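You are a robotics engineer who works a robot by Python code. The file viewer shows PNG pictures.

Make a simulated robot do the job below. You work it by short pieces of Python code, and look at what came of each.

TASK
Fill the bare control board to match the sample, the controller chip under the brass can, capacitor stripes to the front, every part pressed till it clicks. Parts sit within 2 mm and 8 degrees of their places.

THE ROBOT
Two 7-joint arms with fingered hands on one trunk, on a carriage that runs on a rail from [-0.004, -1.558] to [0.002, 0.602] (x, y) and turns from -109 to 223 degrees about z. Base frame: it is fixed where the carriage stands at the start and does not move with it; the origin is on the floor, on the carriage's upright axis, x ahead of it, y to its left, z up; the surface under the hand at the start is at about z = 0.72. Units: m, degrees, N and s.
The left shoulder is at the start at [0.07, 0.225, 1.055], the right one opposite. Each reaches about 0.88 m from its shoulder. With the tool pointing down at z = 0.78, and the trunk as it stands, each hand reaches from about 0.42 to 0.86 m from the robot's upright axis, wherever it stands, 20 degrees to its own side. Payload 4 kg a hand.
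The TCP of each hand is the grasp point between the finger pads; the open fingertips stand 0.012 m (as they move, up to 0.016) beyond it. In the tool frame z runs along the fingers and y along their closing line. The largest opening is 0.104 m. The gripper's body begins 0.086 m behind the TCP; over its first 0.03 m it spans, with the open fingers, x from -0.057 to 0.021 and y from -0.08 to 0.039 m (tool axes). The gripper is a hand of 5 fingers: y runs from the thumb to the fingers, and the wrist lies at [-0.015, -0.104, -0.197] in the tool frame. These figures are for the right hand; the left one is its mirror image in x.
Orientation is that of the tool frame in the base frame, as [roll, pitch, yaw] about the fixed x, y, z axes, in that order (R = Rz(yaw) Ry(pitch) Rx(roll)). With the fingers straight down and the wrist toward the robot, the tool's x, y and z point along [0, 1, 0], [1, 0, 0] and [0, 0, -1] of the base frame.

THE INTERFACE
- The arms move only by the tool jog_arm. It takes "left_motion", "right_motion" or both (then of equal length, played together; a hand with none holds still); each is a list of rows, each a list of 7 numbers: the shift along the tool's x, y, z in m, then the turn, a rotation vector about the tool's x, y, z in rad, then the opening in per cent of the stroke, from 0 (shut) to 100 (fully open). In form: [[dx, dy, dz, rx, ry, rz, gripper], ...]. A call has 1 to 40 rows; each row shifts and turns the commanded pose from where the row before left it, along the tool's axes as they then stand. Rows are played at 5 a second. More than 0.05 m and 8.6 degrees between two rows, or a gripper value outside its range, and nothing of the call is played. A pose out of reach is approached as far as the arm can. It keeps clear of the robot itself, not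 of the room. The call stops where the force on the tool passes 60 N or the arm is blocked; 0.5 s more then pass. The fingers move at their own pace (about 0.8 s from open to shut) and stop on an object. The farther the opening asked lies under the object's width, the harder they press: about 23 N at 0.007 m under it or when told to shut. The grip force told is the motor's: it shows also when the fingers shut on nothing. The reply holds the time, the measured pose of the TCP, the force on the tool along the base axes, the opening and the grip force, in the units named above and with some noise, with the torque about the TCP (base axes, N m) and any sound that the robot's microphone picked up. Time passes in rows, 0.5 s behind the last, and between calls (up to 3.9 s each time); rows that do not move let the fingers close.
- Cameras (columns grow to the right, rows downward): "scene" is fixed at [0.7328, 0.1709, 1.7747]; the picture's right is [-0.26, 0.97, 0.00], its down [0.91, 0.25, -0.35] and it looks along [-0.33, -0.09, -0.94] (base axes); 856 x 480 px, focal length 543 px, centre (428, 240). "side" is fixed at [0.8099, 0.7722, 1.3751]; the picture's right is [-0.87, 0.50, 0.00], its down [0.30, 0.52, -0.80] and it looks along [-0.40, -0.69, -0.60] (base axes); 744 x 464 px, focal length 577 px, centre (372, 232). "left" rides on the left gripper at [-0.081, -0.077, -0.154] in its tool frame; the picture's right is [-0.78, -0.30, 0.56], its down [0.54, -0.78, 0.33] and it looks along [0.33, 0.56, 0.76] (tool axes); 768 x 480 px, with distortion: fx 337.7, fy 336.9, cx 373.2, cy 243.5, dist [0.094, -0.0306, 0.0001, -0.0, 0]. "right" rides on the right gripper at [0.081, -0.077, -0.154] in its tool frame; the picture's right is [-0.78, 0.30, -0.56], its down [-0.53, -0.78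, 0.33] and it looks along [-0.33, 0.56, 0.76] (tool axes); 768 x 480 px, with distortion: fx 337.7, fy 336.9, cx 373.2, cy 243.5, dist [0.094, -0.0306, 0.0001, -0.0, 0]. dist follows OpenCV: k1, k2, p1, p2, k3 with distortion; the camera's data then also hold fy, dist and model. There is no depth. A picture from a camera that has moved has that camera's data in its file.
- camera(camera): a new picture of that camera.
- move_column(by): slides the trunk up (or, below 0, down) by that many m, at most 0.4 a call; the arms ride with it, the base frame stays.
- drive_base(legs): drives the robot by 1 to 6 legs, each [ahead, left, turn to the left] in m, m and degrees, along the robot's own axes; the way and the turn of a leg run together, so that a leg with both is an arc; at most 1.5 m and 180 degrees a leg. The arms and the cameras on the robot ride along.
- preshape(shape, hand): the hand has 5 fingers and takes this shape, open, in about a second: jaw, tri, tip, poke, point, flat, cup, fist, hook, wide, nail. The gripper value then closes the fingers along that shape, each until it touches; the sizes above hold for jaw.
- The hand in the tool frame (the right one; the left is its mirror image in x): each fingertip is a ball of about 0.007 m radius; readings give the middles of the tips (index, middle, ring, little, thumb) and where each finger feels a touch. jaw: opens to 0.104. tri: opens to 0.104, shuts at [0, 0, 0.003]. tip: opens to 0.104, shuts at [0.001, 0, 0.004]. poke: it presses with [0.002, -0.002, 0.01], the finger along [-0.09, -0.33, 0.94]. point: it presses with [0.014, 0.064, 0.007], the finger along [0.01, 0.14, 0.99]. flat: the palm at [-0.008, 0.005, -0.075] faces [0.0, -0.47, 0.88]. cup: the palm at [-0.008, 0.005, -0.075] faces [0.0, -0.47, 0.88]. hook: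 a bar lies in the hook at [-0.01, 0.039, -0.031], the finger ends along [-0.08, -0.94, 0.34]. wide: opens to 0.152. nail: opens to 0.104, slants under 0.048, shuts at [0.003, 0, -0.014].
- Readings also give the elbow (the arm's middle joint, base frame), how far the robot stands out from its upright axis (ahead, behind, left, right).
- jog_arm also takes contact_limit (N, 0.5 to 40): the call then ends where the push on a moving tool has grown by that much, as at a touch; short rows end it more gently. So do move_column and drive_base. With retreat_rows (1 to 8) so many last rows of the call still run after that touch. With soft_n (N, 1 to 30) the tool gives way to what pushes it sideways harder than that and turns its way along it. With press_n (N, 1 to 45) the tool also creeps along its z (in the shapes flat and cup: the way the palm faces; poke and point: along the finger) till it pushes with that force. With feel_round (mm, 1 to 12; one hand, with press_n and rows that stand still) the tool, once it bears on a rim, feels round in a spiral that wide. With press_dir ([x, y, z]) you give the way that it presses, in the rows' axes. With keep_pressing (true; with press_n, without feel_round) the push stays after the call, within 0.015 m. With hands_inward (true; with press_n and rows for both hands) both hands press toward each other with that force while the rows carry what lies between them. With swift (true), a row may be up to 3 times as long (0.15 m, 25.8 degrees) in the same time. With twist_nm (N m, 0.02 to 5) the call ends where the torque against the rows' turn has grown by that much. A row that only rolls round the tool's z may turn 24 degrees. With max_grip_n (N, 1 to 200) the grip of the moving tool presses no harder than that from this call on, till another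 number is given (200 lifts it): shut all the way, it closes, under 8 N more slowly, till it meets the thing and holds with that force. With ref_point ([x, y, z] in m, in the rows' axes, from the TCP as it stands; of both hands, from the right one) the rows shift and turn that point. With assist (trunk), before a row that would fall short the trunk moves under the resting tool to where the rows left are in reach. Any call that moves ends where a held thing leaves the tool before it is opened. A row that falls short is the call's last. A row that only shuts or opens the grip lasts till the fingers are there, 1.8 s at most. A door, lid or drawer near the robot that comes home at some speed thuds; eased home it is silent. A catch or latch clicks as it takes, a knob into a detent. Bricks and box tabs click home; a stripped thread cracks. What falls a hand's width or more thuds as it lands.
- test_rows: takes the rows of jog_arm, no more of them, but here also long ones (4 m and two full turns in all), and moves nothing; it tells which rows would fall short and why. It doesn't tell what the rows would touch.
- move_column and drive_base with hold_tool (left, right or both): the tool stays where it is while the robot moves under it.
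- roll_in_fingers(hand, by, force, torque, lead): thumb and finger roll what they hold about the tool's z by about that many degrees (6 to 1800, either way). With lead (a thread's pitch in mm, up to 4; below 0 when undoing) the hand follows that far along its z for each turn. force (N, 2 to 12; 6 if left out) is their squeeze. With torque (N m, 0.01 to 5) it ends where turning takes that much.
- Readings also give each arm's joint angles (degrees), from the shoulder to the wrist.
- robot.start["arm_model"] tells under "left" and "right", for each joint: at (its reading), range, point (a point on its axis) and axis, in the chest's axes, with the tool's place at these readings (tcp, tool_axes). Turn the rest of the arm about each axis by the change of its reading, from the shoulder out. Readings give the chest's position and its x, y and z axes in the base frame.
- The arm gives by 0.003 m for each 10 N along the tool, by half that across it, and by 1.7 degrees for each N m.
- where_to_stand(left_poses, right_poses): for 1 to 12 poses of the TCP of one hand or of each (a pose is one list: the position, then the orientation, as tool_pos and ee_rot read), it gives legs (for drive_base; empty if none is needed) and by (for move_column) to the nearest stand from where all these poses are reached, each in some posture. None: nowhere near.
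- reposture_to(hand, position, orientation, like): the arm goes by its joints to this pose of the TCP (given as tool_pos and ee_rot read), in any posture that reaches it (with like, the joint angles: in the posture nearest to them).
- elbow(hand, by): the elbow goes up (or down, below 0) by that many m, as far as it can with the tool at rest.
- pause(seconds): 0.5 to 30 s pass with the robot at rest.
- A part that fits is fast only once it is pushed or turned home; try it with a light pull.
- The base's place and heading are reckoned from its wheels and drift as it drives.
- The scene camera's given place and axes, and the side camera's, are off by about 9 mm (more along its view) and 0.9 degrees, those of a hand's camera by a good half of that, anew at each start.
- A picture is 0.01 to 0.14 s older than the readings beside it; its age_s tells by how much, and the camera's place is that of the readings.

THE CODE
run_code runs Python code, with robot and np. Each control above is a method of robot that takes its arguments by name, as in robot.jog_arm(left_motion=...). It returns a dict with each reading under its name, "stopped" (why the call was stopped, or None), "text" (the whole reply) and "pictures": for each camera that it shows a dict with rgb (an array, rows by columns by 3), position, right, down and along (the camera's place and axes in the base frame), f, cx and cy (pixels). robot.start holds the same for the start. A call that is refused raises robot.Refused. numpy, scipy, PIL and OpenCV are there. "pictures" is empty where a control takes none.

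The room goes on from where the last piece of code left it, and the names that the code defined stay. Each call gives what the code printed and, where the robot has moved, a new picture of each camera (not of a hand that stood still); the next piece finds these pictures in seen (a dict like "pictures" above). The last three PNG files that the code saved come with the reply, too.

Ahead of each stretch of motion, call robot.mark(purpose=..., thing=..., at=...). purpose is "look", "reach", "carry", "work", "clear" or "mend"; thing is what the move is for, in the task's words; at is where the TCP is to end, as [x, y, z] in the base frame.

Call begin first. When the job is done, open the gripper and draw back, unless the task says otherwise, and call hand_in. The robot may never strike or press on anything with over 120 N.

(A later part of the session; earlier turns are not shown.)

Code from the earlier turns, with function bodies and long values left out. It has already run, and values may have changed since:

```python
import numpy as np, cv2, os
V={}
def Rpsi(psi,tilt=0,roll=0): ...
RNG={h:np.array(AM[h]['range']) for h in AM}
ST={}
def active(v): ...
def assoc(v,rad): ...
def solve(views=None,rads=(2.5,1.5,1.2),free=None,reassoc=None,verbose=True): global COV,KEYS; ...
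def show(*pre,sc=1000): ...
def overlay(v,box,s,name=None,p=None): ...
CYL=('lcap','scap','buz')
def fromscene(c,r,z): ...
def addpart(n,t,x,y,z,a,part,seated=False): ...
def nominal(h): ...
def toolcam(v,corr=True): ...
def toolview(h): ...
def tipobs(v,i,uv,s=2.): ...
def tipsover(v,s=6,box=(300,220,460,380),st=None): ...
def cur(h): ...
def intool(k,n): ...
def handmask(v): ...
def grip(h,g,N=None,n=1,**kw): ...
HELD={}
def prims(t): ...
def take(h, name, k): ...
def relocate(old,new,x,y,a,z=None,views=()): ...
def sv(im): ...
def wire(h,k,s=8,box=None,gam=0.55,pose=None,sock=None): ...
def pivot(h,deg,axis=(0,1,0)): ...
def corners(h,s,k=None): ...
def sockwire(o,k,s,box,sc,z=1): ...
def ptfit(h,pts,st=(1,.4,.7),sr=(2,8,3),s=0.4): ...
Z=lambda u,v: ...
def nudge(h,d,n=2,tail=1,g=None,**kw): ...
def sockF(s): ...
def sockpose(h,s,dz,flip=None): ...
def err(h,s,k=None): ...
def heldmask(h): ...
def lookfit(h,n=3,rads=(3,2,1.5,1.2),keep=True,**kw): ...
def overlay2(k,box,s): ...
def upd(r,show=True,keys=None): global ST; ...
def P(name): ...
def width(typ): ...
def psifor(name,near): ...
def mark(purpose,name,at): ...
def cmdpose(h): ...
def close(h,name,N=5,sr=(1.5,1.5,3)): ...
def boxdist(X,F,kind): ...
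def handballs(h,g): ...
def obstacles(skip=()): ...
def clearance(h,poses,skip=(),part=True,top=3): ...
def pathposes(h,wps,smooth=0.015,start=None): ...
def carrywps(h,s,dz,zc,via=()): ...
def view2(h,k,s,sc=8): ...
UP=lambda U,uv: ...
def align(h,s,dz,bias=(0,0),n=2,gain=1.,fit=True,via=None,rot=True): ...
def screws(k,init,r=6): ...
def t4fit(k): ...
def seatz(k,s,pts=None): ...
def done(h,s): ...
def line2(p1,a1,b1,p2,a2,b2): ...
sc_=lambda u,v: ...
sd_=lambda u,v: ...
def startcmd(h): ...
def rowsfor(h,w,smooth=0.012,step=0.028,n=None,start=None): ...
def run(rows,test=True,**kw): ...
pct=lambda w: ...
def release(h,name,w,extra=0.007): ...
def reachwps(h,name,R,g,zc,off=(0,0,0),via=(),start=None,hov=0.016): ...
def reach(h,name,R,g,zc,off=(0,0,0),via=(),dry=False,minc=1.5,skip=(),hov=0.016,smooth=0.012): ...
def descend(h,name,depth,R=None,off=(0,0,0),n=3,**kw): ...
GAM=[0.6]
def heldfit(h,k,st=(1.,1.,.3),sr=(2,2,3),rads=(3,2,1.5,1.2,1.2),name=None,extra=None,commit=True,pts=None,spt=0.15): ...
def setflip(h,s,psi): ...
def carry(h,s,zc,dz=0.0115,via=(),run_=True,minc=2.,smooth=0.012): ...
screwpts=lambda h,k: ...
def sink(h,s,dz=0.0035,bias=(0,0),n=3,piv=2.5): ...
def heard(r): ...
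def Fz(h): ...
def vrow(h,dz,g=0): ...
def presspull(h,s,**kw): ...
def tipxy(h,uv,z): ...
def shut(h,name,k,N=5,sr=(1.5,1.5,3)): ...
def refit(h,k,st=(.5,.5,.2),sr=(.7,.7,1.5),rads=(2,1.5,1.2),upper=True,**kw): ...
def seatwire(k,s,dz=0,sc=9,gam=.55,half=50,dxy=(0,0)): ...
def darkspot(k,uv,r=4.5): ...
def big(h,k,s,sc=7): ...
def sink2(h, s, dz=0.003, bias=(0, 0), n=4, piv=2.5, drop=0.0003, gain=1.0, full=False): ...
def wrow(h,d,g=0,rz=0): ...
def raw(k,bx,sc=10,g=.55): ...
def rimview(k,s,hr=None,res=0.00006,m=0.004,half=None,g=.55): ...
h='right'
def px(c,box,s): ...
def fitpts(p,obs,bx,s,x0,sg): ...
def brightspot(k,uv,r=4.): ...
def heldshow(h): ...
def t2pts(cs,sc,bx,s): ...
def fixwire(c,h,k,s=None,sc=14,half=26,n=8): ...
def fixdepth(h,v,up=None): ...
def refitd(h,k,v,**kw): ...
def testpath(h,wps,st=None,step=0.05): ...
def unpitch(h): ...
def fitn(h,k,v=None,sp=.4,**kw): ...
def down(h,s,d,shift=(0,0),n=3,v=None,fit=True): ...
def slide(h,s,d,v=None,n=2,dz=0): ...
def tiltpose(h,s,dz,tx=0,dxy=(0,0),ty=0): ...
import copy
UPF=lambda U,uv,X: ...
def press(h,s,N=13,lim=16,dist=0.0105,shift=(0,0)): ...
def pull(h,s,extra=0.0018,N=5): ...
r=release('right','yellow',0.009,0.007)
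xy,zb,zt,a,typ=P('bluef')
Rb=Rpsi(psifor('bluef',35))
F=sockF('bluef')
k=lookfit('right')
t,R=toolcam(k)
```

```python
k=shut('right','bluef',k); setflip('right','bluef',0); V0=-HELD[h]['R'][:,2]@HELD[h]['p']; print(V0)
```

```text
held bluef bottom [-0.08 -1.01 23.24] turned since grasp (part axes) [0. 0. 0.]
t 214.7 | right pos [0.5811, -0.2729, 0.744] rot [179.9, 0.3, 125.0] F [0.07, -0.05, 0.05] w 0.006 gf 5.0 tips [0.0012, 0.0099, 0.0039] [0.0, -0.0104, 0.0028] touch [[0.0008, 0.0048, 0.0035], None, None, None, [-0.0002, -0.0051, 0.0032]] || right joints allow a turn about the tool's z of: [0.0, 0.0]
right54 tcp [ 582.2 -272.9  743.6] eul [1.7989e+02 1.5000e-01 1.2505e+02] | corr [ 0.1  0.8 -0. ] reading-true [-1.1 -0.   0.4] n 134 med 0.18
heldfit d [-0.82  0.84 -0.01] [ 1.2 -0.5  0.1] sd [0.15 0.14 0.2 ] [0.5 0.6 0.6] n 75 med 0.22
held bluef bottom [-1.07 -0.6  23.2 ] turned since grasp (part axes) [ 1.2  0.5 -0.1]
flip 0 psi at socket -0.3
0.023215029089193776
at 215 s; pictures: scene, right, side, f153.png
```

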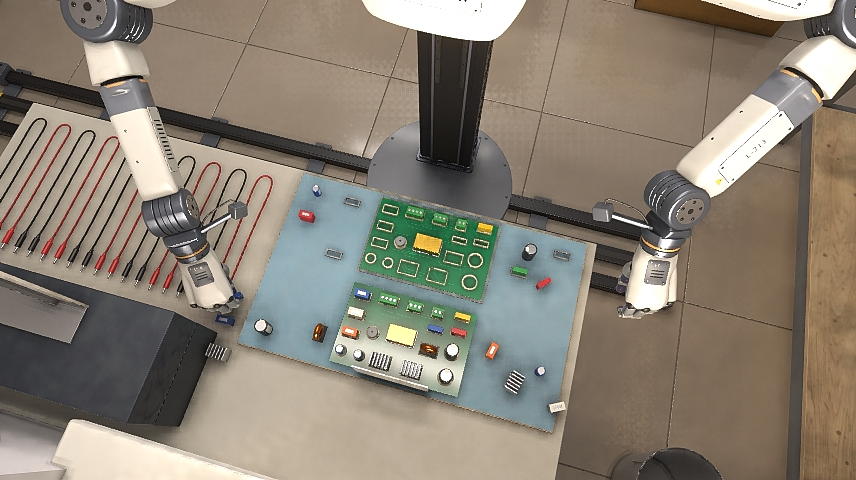

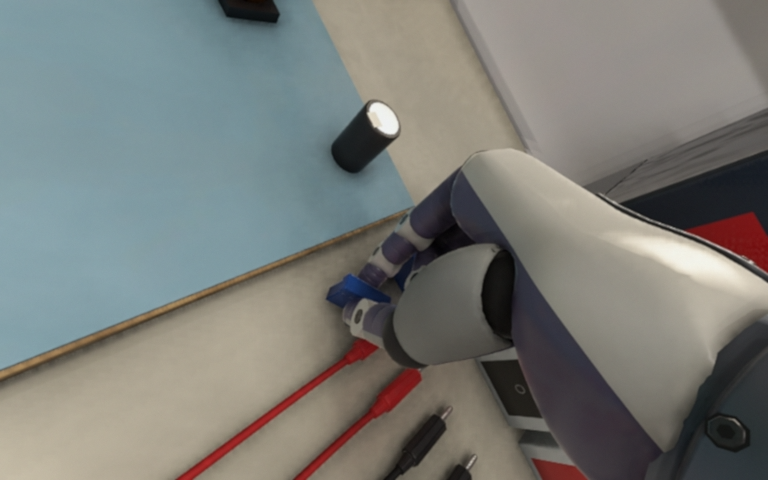

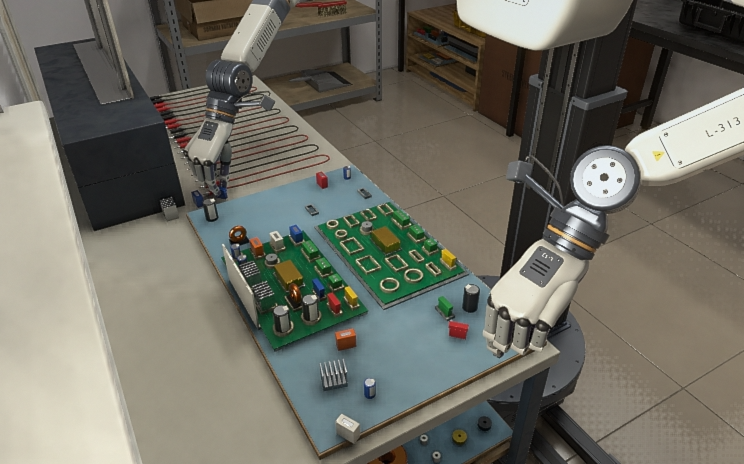

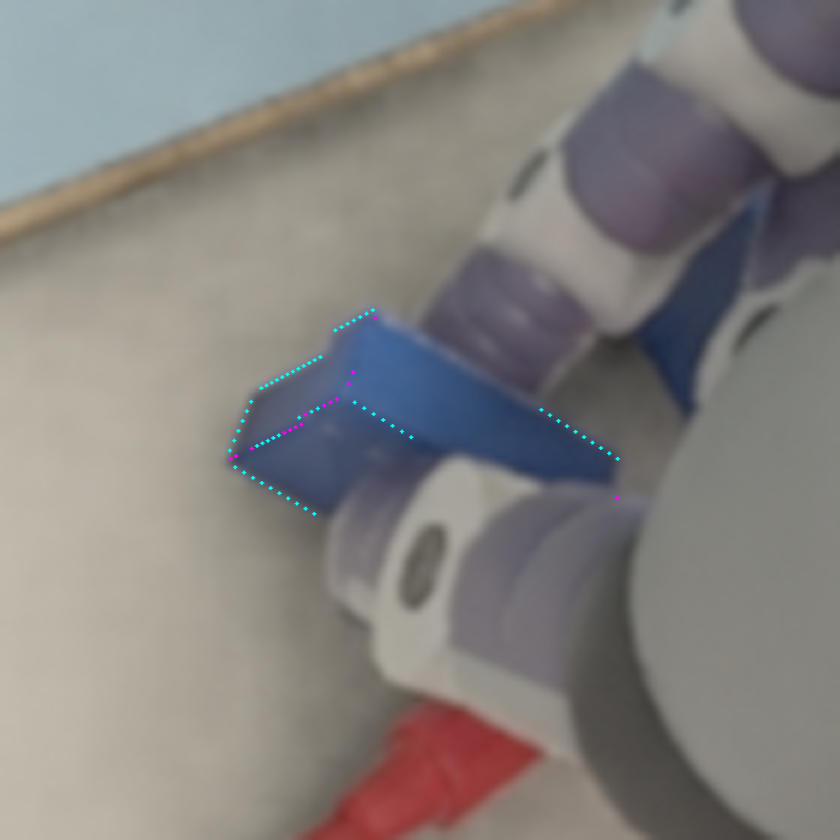

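```python
p,R=sockpose(h,'bluef',0); clearance(h,[(p,R,0.005)],part=False); clearance(h,[(p,R,0.014)],part=False)
k=carry('right','bluef',0.802,dz=0.012)
fitn(h,k,V0); err(h,'bluef'); sv(view2(h,k,'bluef')); sv(fixwire('side',h,k,'bluef'))
```

```text
clearance right [(5.5, 'B_t2', (0, 6)), (18.1, 'mat', (0, 6)), (24.2, 'B_yellow.top', (0, 8))]
clearance right [(1.0, 'B_t2', (0, 6)), (18.0, 'mat', (0, 6)), (23.1, 'B_yellow.top', (0, 8))]
clearance right [(10.5, 'B_t2', (48, 6)), (10.8, 'plug', (0, 29)), (15.4, 'B_can', (37, 35))]
t 219.1 | right pos [0.3503, 0.1238, 0.7773] rot [178.9, -0.4, 89.8] F [0.07, 0.01, -0.05] w 0.0063 gf 5.4 tips [0.0012, 0.0099, 0.0039] [0.0, -0.0104, 0.0028] touch [[0.0011, 0.0054, 0.0038], None, None, None, [-0.0001, -0.0049, 0.003]] || right joints allow a turn about the tool's z of: [20.0, -100.0]
right55 tcp [350.8 124.5 777.6] eul [178.86  -0.41  89.88] | corr [ 0.1 -0.   0.4] reading-true [-0.5 -0.7 -0.3] n 1636 med 0.26
heldfit d [ 0.66 -0.1   0.06] [ 1.  -0.3  0.3] sd [0.17 0.19 0.29] [0.6 0.5 0.6] n 76 med 0.42
held bluef bottom [-0.49 -1.04 23.25] turned since grasp (part axes) [ 2.2  0.7 -0.4]
>> bluef: bottom - socket (mm) [-2.6  -0.37 13.69] rot [-0.2  1.2 -0.1]
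heldfit d [ 0.22 -0.16  0.03] [ 3.3 -0.2  0. ] sd [0.13 0.16 0.24] [0.4 0.3 0.6] n 83 med 0.18
held bluef bottom [-0.07 -2.34 23.19] turned since grasp (part axes) [ 5.5  0.1 -0.4]
held bluef bottom [-0.03 -2.39 23.09] turned since grasp (part axes) [ 5.5  0.1 -0.4]
>> bluef: bottom - socket (mm) [-3.95  0.1  13.82] rot [ 0.4  4.5 -0.1]
at 219 s; pictures: scene, right, side, f154.png, f155.png, f156.png
```

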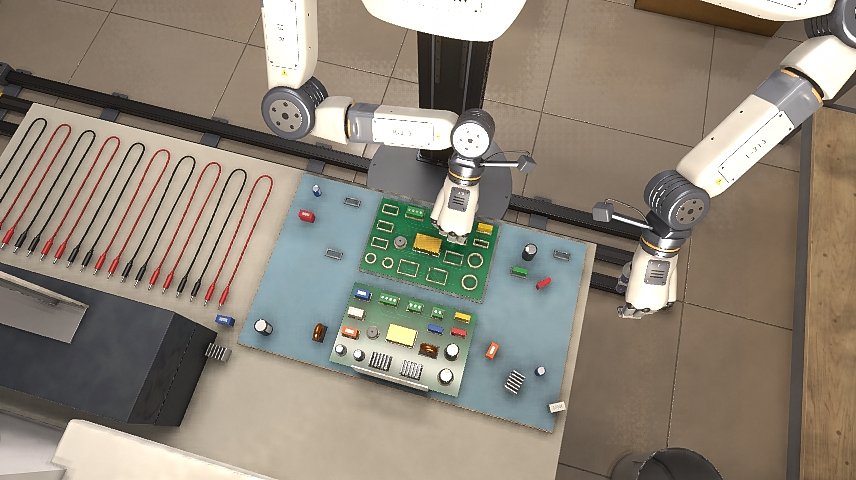

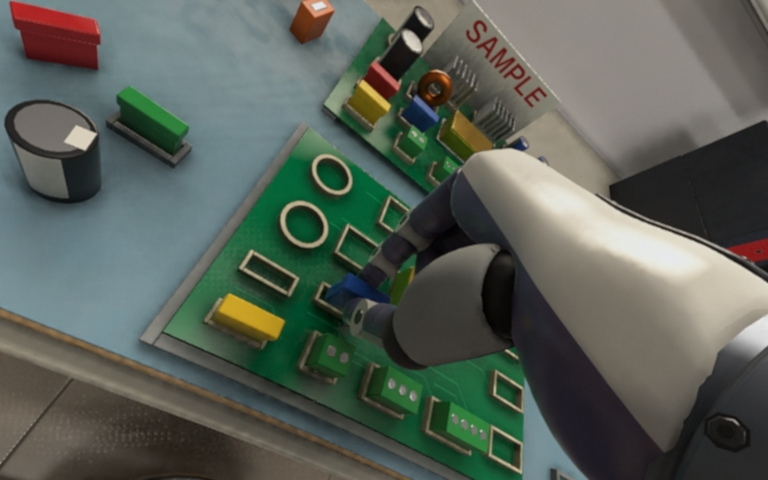

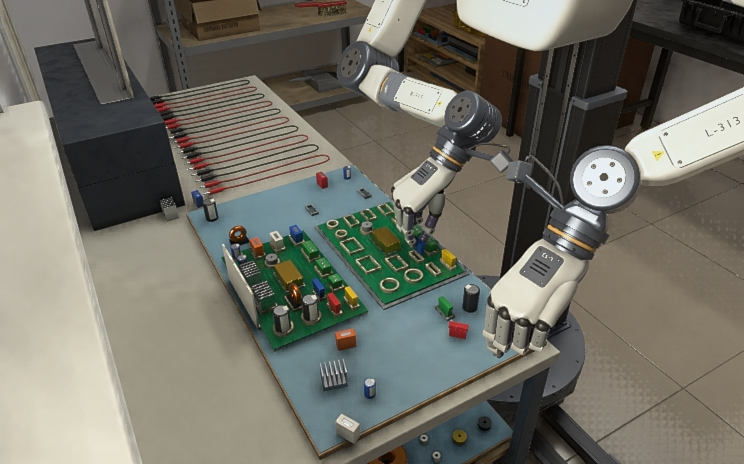

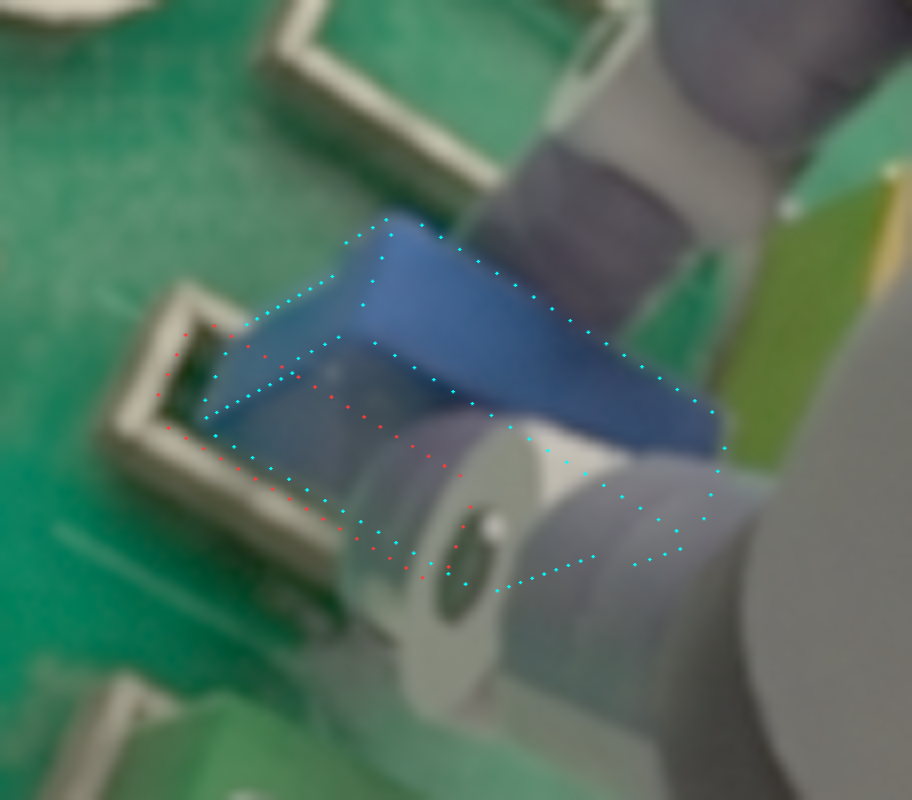

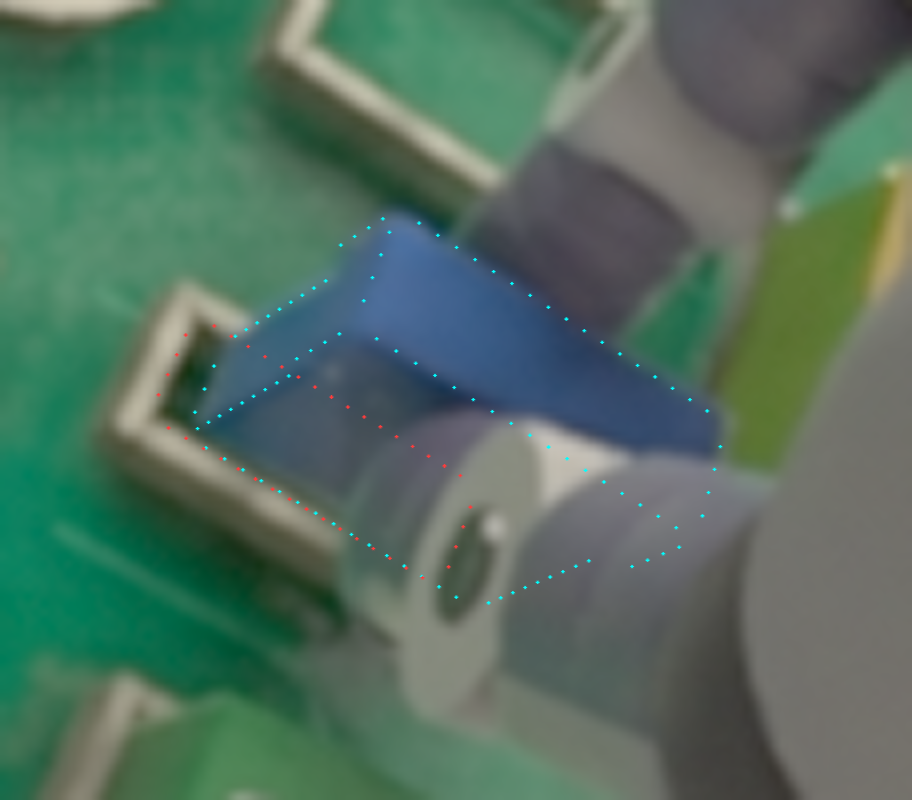

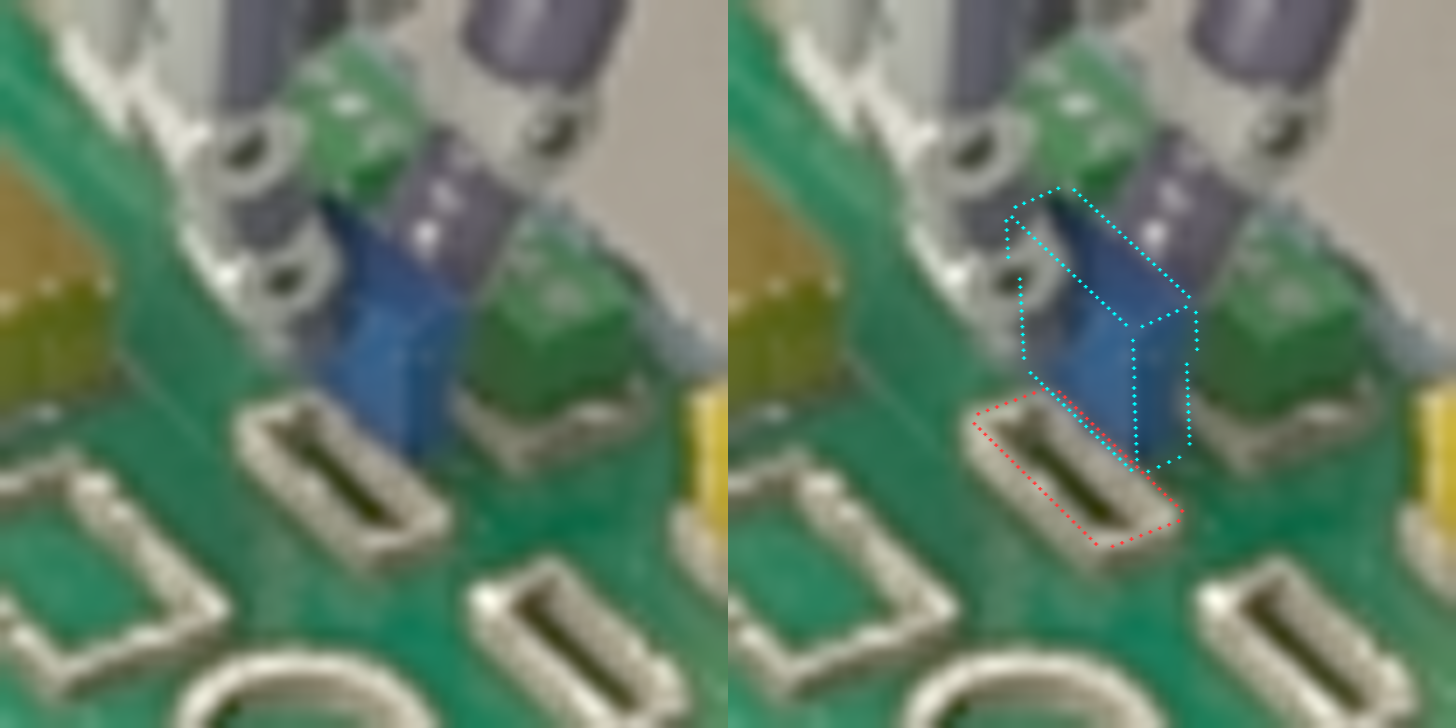

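```python
p,R=sockpose(h,'bluef',0); clearance(h,[(p,R,0.005)],part=False); clearance(h,[(p,R,0.0125)],part=False)
k=align('right','bluef',0.008,gain=0.95,fit=False,n=3,via=0.003); fitn(h,k,V0,st=(.4,.4,.2),sr=(1.5,.4,2)); err(h,'bluef'); sv(view2(h,k,'bluef')); sv(rimview(k,'bluef')); sv(fixwire('side',h,k,'bluef'))
```

```text
clearance right [(4.2, 'B_t2', (0, 7)), (17.3, 'mat', (0, 6)), (23.6, 'B_yellow.top', (0, 8))]
clearance right [(1.7, 'B_t2', (0, 7)), (16.9, 'mat', (0, 6)), (22.6, 'B_yellow.top', (0, 8))]
t 220.2 | right pos [0.3519, 0.1239, 0.7723] rot [174.4, -0.2, 90.0] F [-0.02, 0.25, -0.18] w 0.0063 gf 4.9 tips [0.0012, 0.0099, 0.0039] [0.0, -0.0104, 0.0028] touch [[0.0004, 0.0048, 0.004], None, None, None, [0.0007, -0.0042, 0.0034]] || right joints allow a turn about the tool's z of: [20.0, -100.0]
right56 tcp [353.  124.9 772.5] eul [174.3   -0.24  89.94] | corr [-0.3  0.2  0.2] reading-true [-1.1 -1.  -0.2] n 1613 med 0.26
>> bluef: bottom - socket (mm) [0.12 0.39 8.67] rot [ 0.2 -0.1 -0. ]
heldfit d [0.02 0.05 0.02] [-0.5 -0.1  0.1] sd [0.13 0.14 0.19] [0.5 0.4 0.6] n 78 med 0.21
held bluef bottom [ 2.000e-02 -2.180e+00  2.313e+01] turned since grasp (part axes) [ 5.1  0.  -0.5]
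held bluef bottom [ 0.03 -2.19 23.11] turned since grasp (part axes) [ 5.1  0.  -0.5]
>> bluef: bottom - socket (mm) [0.33 0.45 8.67] rot [ 0.3 -0.5 -0.1]
at 220 s; pictures: scene, right, side, f158.png, f159.png, f160.png
```

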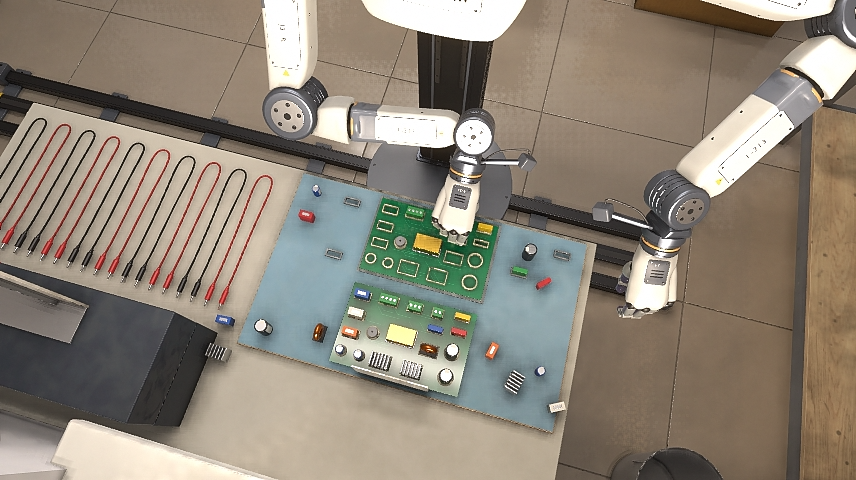

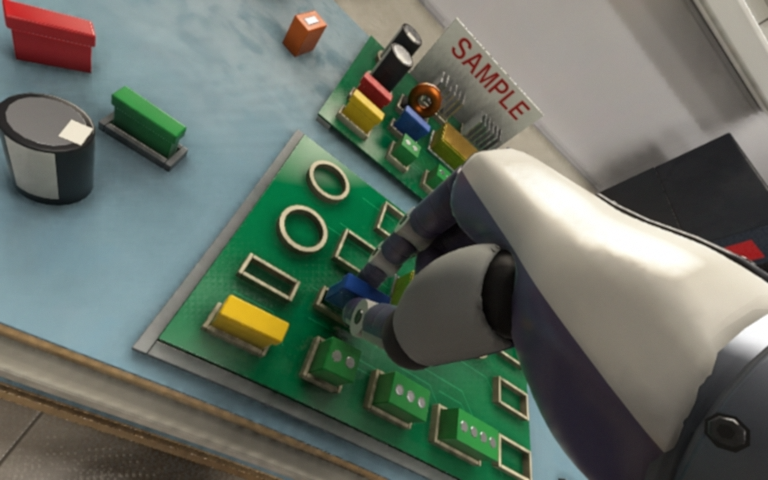

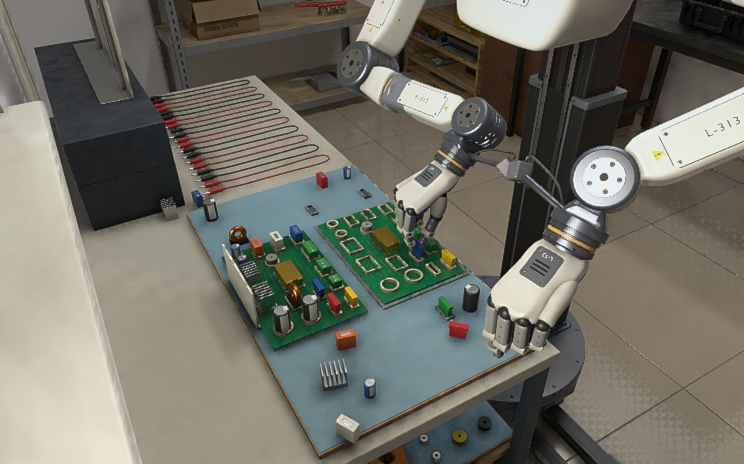

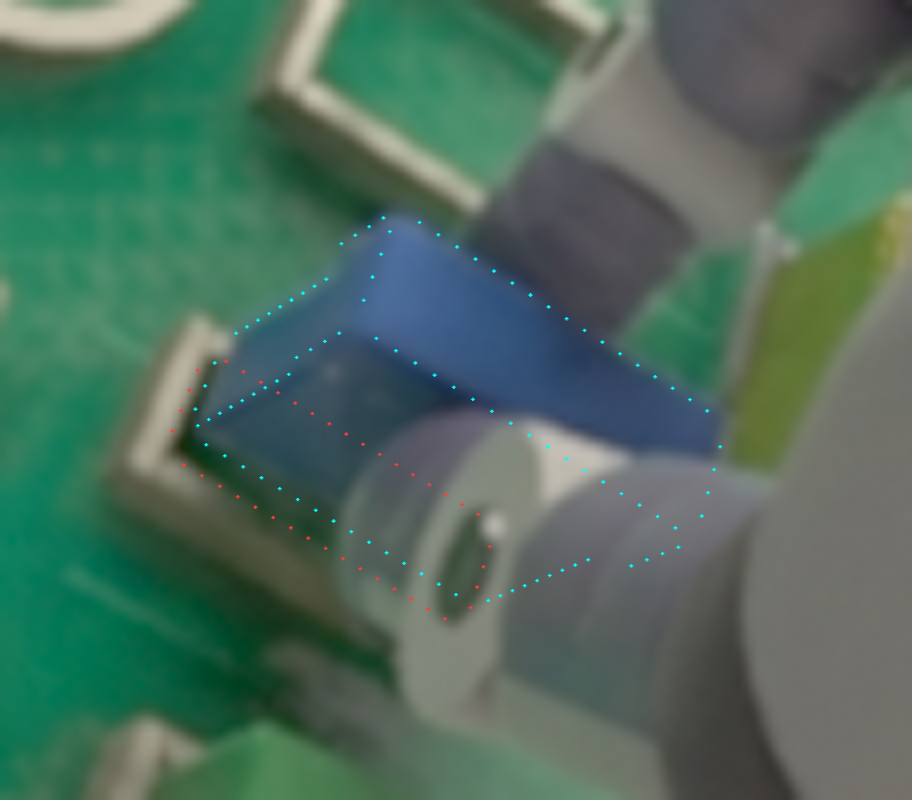

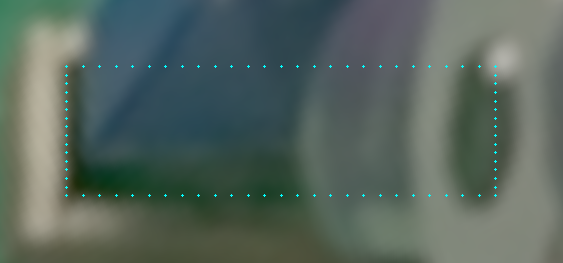

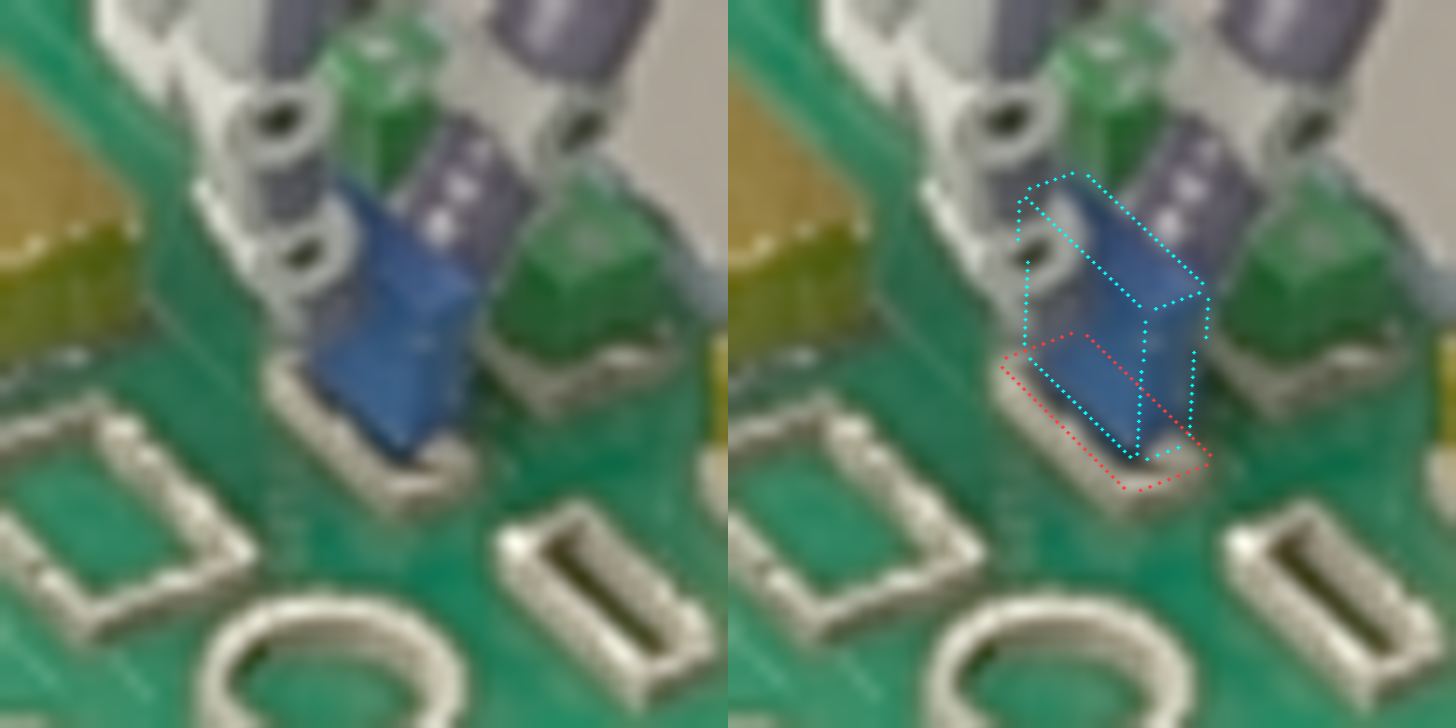

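```python
def step(h,s,d,v=None,n=2,free=False):
    mark('work',HELD[h]['name'],cur(h)[0]+np.array(d)/1000)
    run({h:[wrow(h,np.array(d)/n)]*n+[[0]*7]*2},test=False); k=lookfit(h,keep=False)
    ex=UPF if HELD[h]['typ']=='fuse' else UP
    if free: heldfit(h,k,st=(.4,.4,.3),sr=(1,3,1.5 if HELD[h]['typ'] not in CYL else .01),rads=(2.5,1.5,1.2,1.2),extra=ex)
    else: fitn(h,k,v,st=(.3,.3,.2),sr=(1,.4,1.5 if HELD[h]['typ'] not in CYL else .01),extra=ex)
    err(h,s); sv(view2(h,k,s)); sv(rimview(k,s)); return k
k=step(h,'bluef',(-0.45,-0.2,-1.9),V0)
```

```text
t 221.1 | right pos [0.3524, 0.1241, 0.7699] rot [174.4, -0.2, 90.0] F [0.42, 0.04, 0.01] w 0.0063 gf 5.2 tips [0.0012, 0.0099, 0.0039] [0.0016, -0.0108, 0.0036] touch [[0.0019, 0.005, 0.0039], None, None, None, [0.0012, -0.005, 0.0031]] || right joints allow a turn about the tool's z of: [20.0, -110.0]
right57 tcp [351.9 124.7 769.9] eul [174.4   -0.25  89.97] | corr [ 0.5  0.2 -0.7] reading-true [ 0.5 -0.6  0. ] n 1605 med 0.26
heldfit d [0.33 0.01 0.07] [ 0. -0.  2.] sd [0.14 0.15 0.18] [0.7 0.4 0.6] n 62 med 0.3
held bluef bottom [ 0.47 -2.18 23.18] turned since grasp (part axes) [ 5.1 -0.1 -2.5]
held bluef bottom [ 0.5  -2.22 23.11] turned since grasp (part axes) [ 5.1 -0.1 -2.5]
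>> bluef: bottom - socket (mm) [-0.85  0.76  6.06] rot [ 0.6 -0.4 -2.1]
at 221 s; pictures: scene, side, f161.png, f162.png
```

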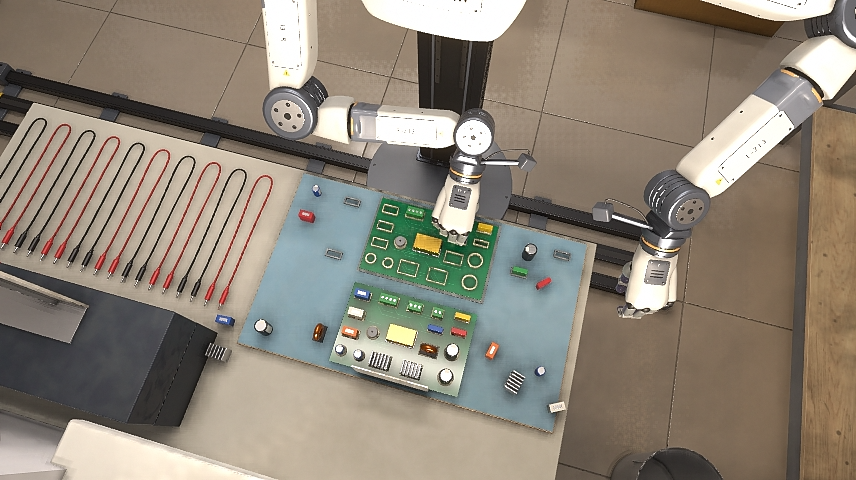

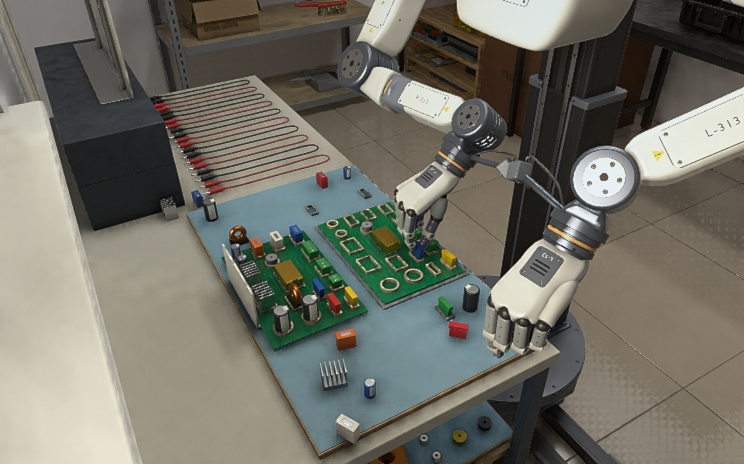

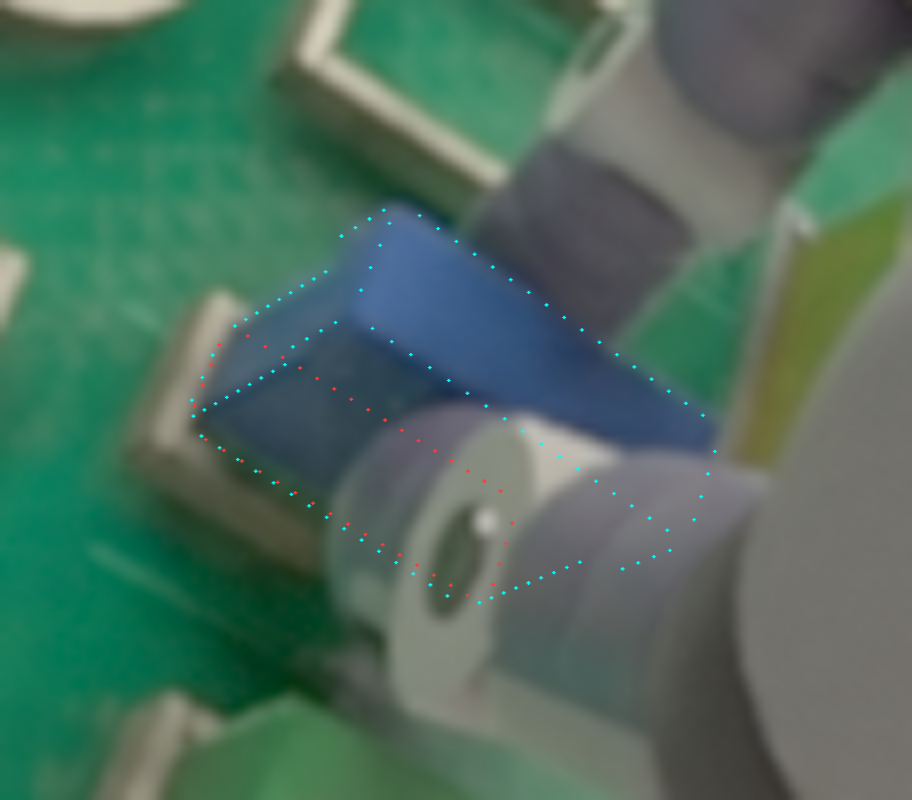

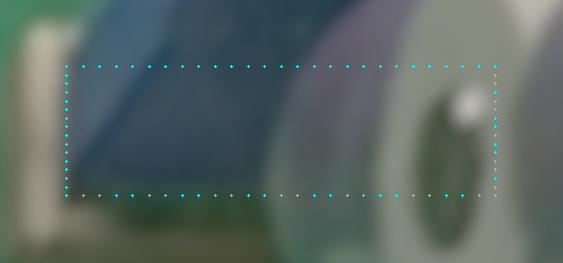

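```python
sv(fitn(h,k,V0,st=(.6,.6,.2),sr=(3,.6,3))); err(h,'bluef'); sv(view2(h,k,'bluef')); sv(fixwire('side',h,k,'bluef'))
```

```text
heldfit d [-0.05 -0.05  0.02] [-0.2 -0.2  0.7] sd [0.13 0.15 0.19] [0.6 0.4 0.6] n 80 med 0.3
held bluef bottom [ 0.36 -2.18 23.13] turned since grasp (part axes) [ 4.9  0.2 -3.2]
held bluef bottom [ 0.37 -2.19 23.11] turned since grasp (part axes) [ 4.9  0.2 -3.2]
>> bluef: bottom - socket (mm) [-0.83  0.63  6.06] rot [ 0.3 -0.6 -2.8]
at 221 s; pictures: f163.png, f164.png, f165.png
```

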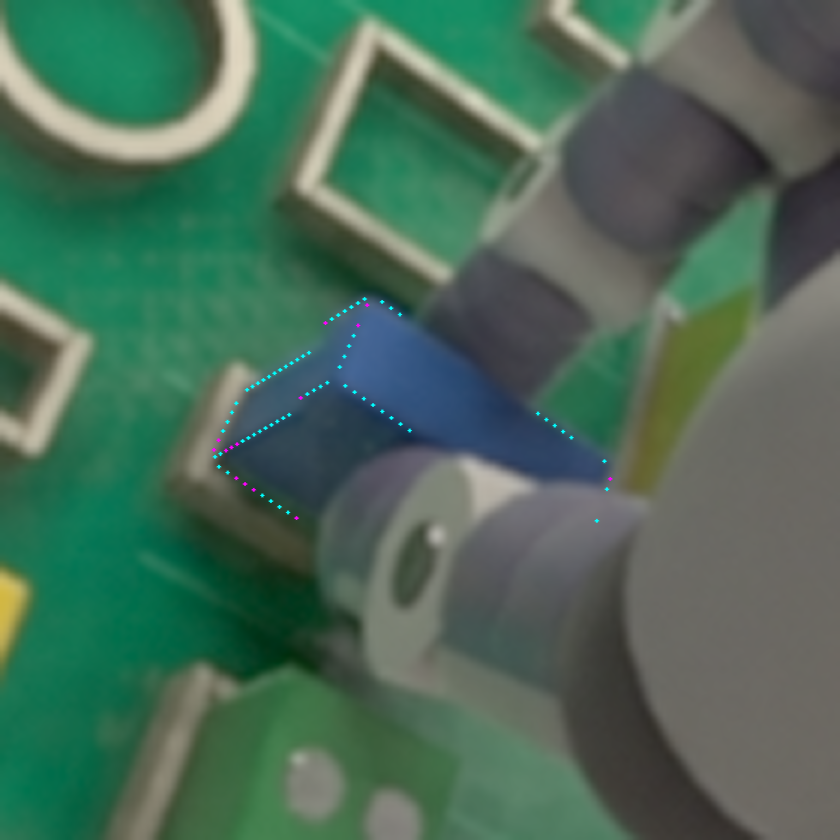

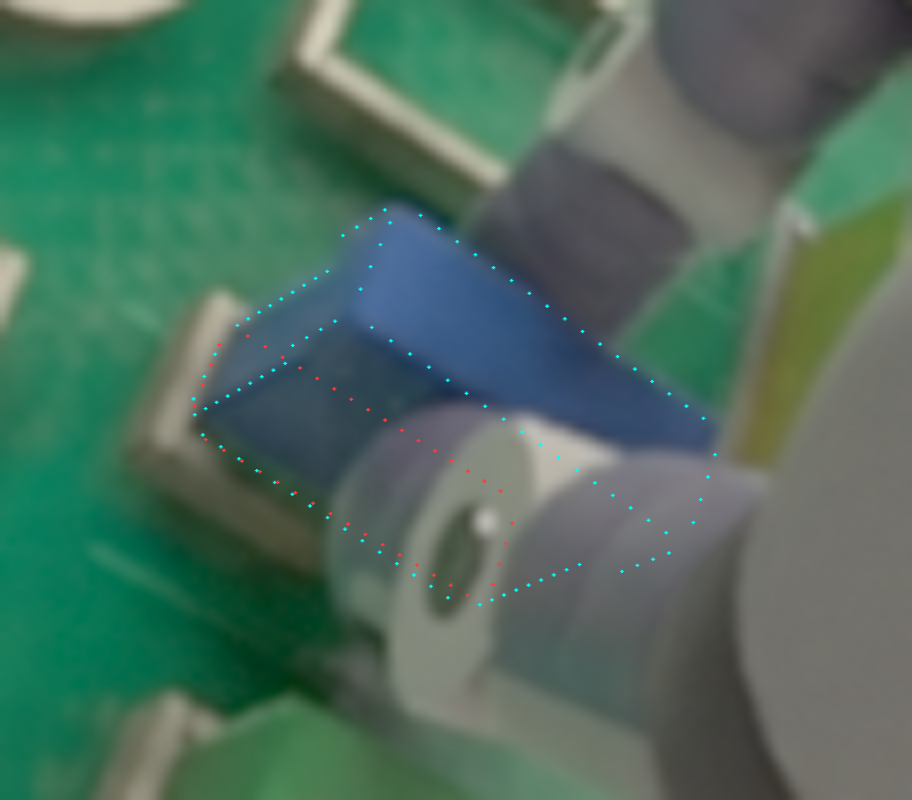

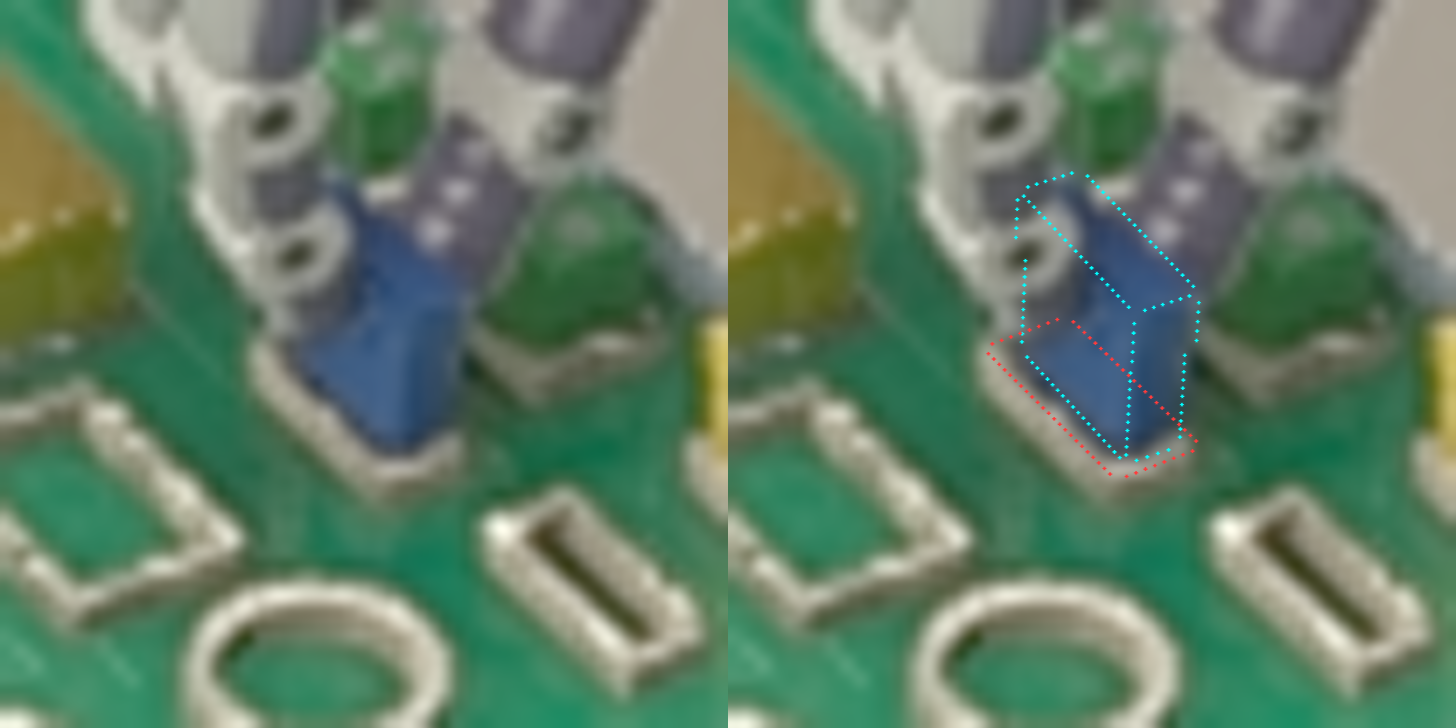

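```python
def chroma(k,kind):
    f=V[k]['f32']; R_,G_,B_=f[...,0],f[...,1],f[...,2]
    c={'blue':(B_-G_)*3+128,'red':(R_-G_)*1.5+128,'yellow':(R_-B_)*1.5+100}[kind]
    return np.clip(np.repeat(c[...,None],3,2),0,255).astype(np.float32)
def cfit(h,k,kind,fn,*a,**kw):
    f=V[k]['f32']; g=GAM[0]; V[k]['f32']=chroma(k,kind); GAM[0]=1.
    try: o=fn(h,k,*a,**kw)
    finally: V[k]['f32']=f; GAM[0]=g
    return o
print(GAM)
Hs=copy.deepcopy(HELD[h])
outs=[]
for q in ('right54','right55','right56','right57'):
    HELD[h]=copy.deepcopy(Hs); pivot(h,-2,(1,0,0)); print(q)
    o=cfit(h,q,'blue',fitn,V0,st=(.8,.8,.2),sr=(3,.6,3)); outs.append(o[230:600,180:680])
    if q!='right54': err(h,'bluef',q)
sv(np.vstack([np.hstack(outs[:2]),np.hstack(outs[2:])])); sv(view2(h,k,'bluef'))
```

```text
[0.6]
right54
heldfit d [-1.    0.41 -0.02] [-2.  -0.4 -5. ] sd [0.15 0.14 0.2 ] [0.4 0.5 0.6] n 63 med 0.14
held bluef bottom [-0.79 -0.42 23.2 ] turned since grasp (part axes) [0.8 0.4 1.7]
held bluef bottom [-0.8  -0.42 23.21] turned since grasp (part axes) [0.8 0.4 1.7]
right55
heldfit d [-0.75  0.46 -0.02] [ 0.3  0.  -4.6] sd [0.14 0.14 0.19] [0.4 0.5 0.6] n 73 med 0.27
held bluef bottom [-0.44 -1.19 23.15] turned since grasp (part axes) [3.2 0.1 1.3]
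held bluef bottom [-0.45 -1.17 23.19] turned since grasp (part axes) [3.2 0.1 1.3]
>> bluef: bottom - socket (mm) [-2.73 -0.33 13.75] rot [0.4 2.2 1.7]
right56
heldfit d [-0.55  0.46 -0.03] [-0.2 -0.1 -4.3] sd [0.14 0.14 0.19] [0.4 0.5 0.6] n 67 med 0.13
held bluef bottom [-0.26 -1.03 23.15] turned since grasp (part axes) [2.7 0.2 1.1]
held bluef bottom [-0.28 -1.   23.19] turned since grasp (part axes) [2.7 0.2 1.1]
>> bluef: bottom - socket (mm) [1.51 0.13 8.71] rot [ 0.1 -2.9  1.5]
right57
heldfit d [-0.37  0.42 -0.01] [-0.8  0.  -1.6] sd [0.14 0.14 0.2 ] [0.4 0.5 0.6] n 72 med 0.17
held bluef bottom [ 2.000e-02 -8.200e-01  2.319e+01] turned since grasp (part axes) [ 2.1 -0.  -1.6]
held bluef bottom [ 2.00e-02 -8.10e-01  2.32e+01] turned since grasp (part axes) [ 2.1 -0.  -1.6]
>> bluef: bottom - socket (mm) [0.56 0.28 6.1 ] rot [ 0.5 -3.4 -1.2]
at 221 s; pictures: f166.png, f167.png
```

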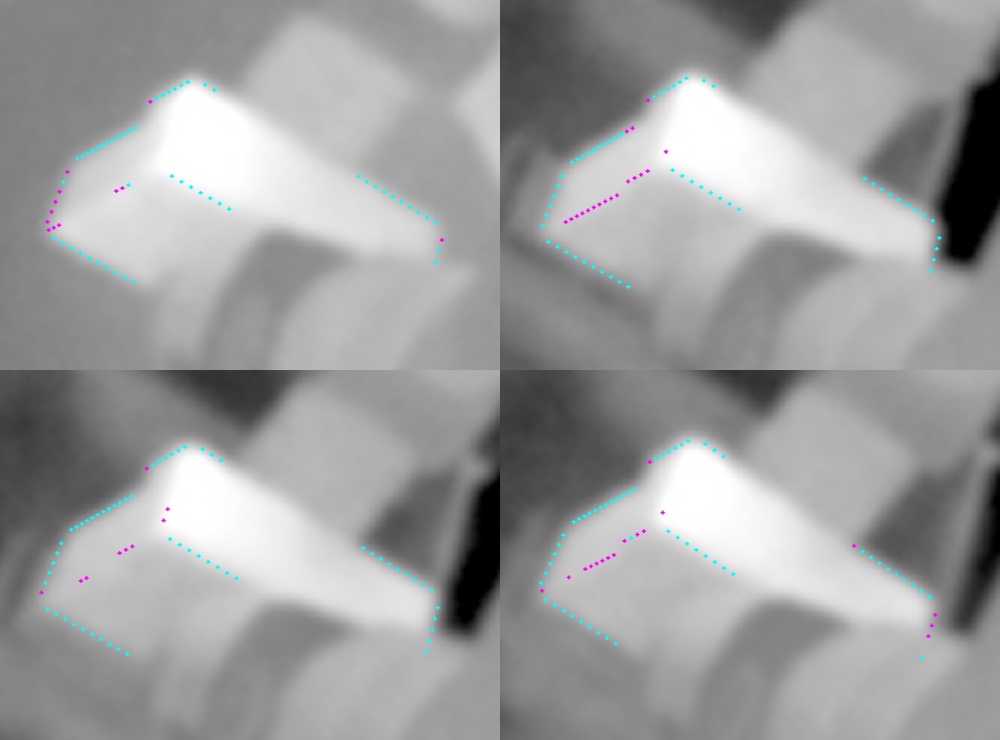

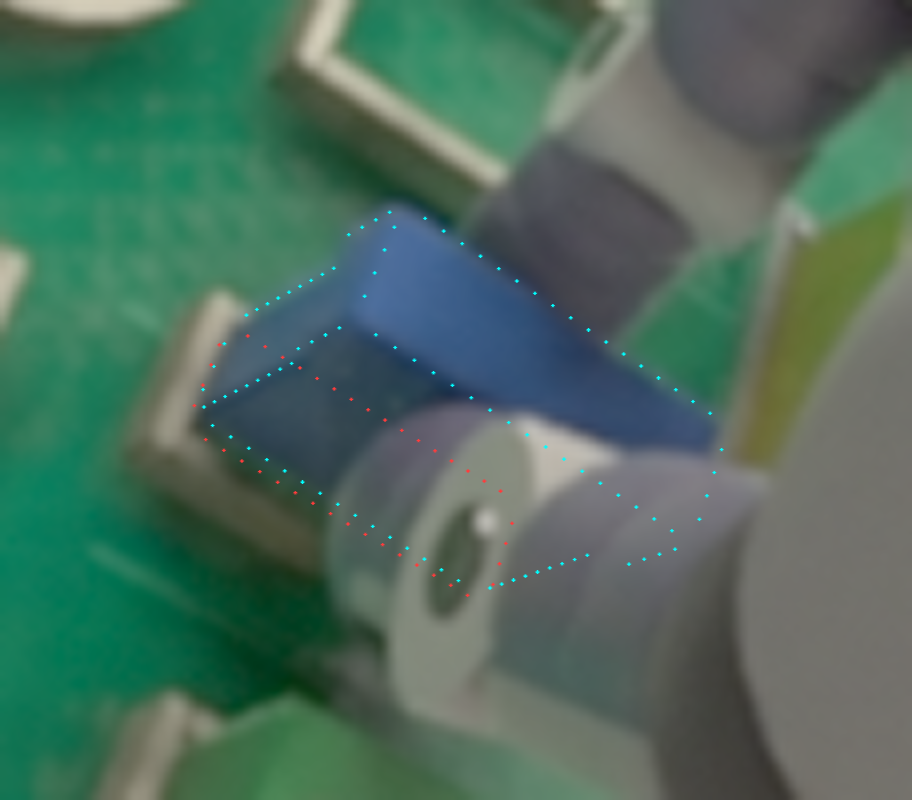

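```python
pivot(h,0.8,(0,0,1)); pivot(h,0.4,(1,0,0)); err(h,'bluef')
t,R0=cur(h); p,R=tiltpose(h,'bluef',0.0063,0,(0,0),-1.0); mark('work','bluef',p-[0,0,0.002])
rows=rowsfor(h,[(p,R,0)],0,n=1)+[[0]*7]; run({h:rows+[[0]*7]},test=False)
k=lookfit(h,keep=False); cfit(h,k,'blue',fitn,V0,st=(.5,.5,.2),sr=(2,.6,2)); err(h,'bluef'); sv(view2(h,k,'bluef')); sv(rimview(k,'bluef'))
```

```text
>> bluef: bottom - socket (mm) [0.42 0.29 6.09] rot [ 0.5 -3.  -2. ]
t 221.8 | right pos [0.3538, 0.1234, 0.7686] rot [176.5, 0.2, 91.9] F [0.17, 0.04, -0.04] w 0.0063 gf 5.3 tips [0.0012, 0.0099, 0.0039] [0.0016, -0.0108, 0.0036] touch [[0.0005, 0.0053, 0.0042], None, None, None, [0.0005, -0.0053, 0.003]] || right joints allow a turn about the tool's z of: [20.0, -100.0]
right58 tcp [352.8 123.9 769.4] eul [176.48   0.29  92.06] | corr [ 0.6  0.5 -0.3] reading-true [ 1.  -0.5 -0.8] n 1582 med 0.25
heldfit d [ 0.2  -0.01  0.03] [-0.4  0.2 -0.7] sd [0.14 0.13 0.19] [0.4 0.5 0.6] n 64 med 0.15
held bluef bottom [ 0.27 -0.84 23.23] turned since grasp (part axes) [ 2.1 -0.2 -1.8]
held bluef bottom [ 0.29 -0.86 23.2 ] turned since grasp (part axes) [ 2.1 -0.2 -1.8]
>> bluef: bottom - socket (mm) [ 0.57 -0.49  5.61] rot [ 0.1 -1.3  0.8]
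at 222 s; pictures: scene, side, f168.png, f169.png
```

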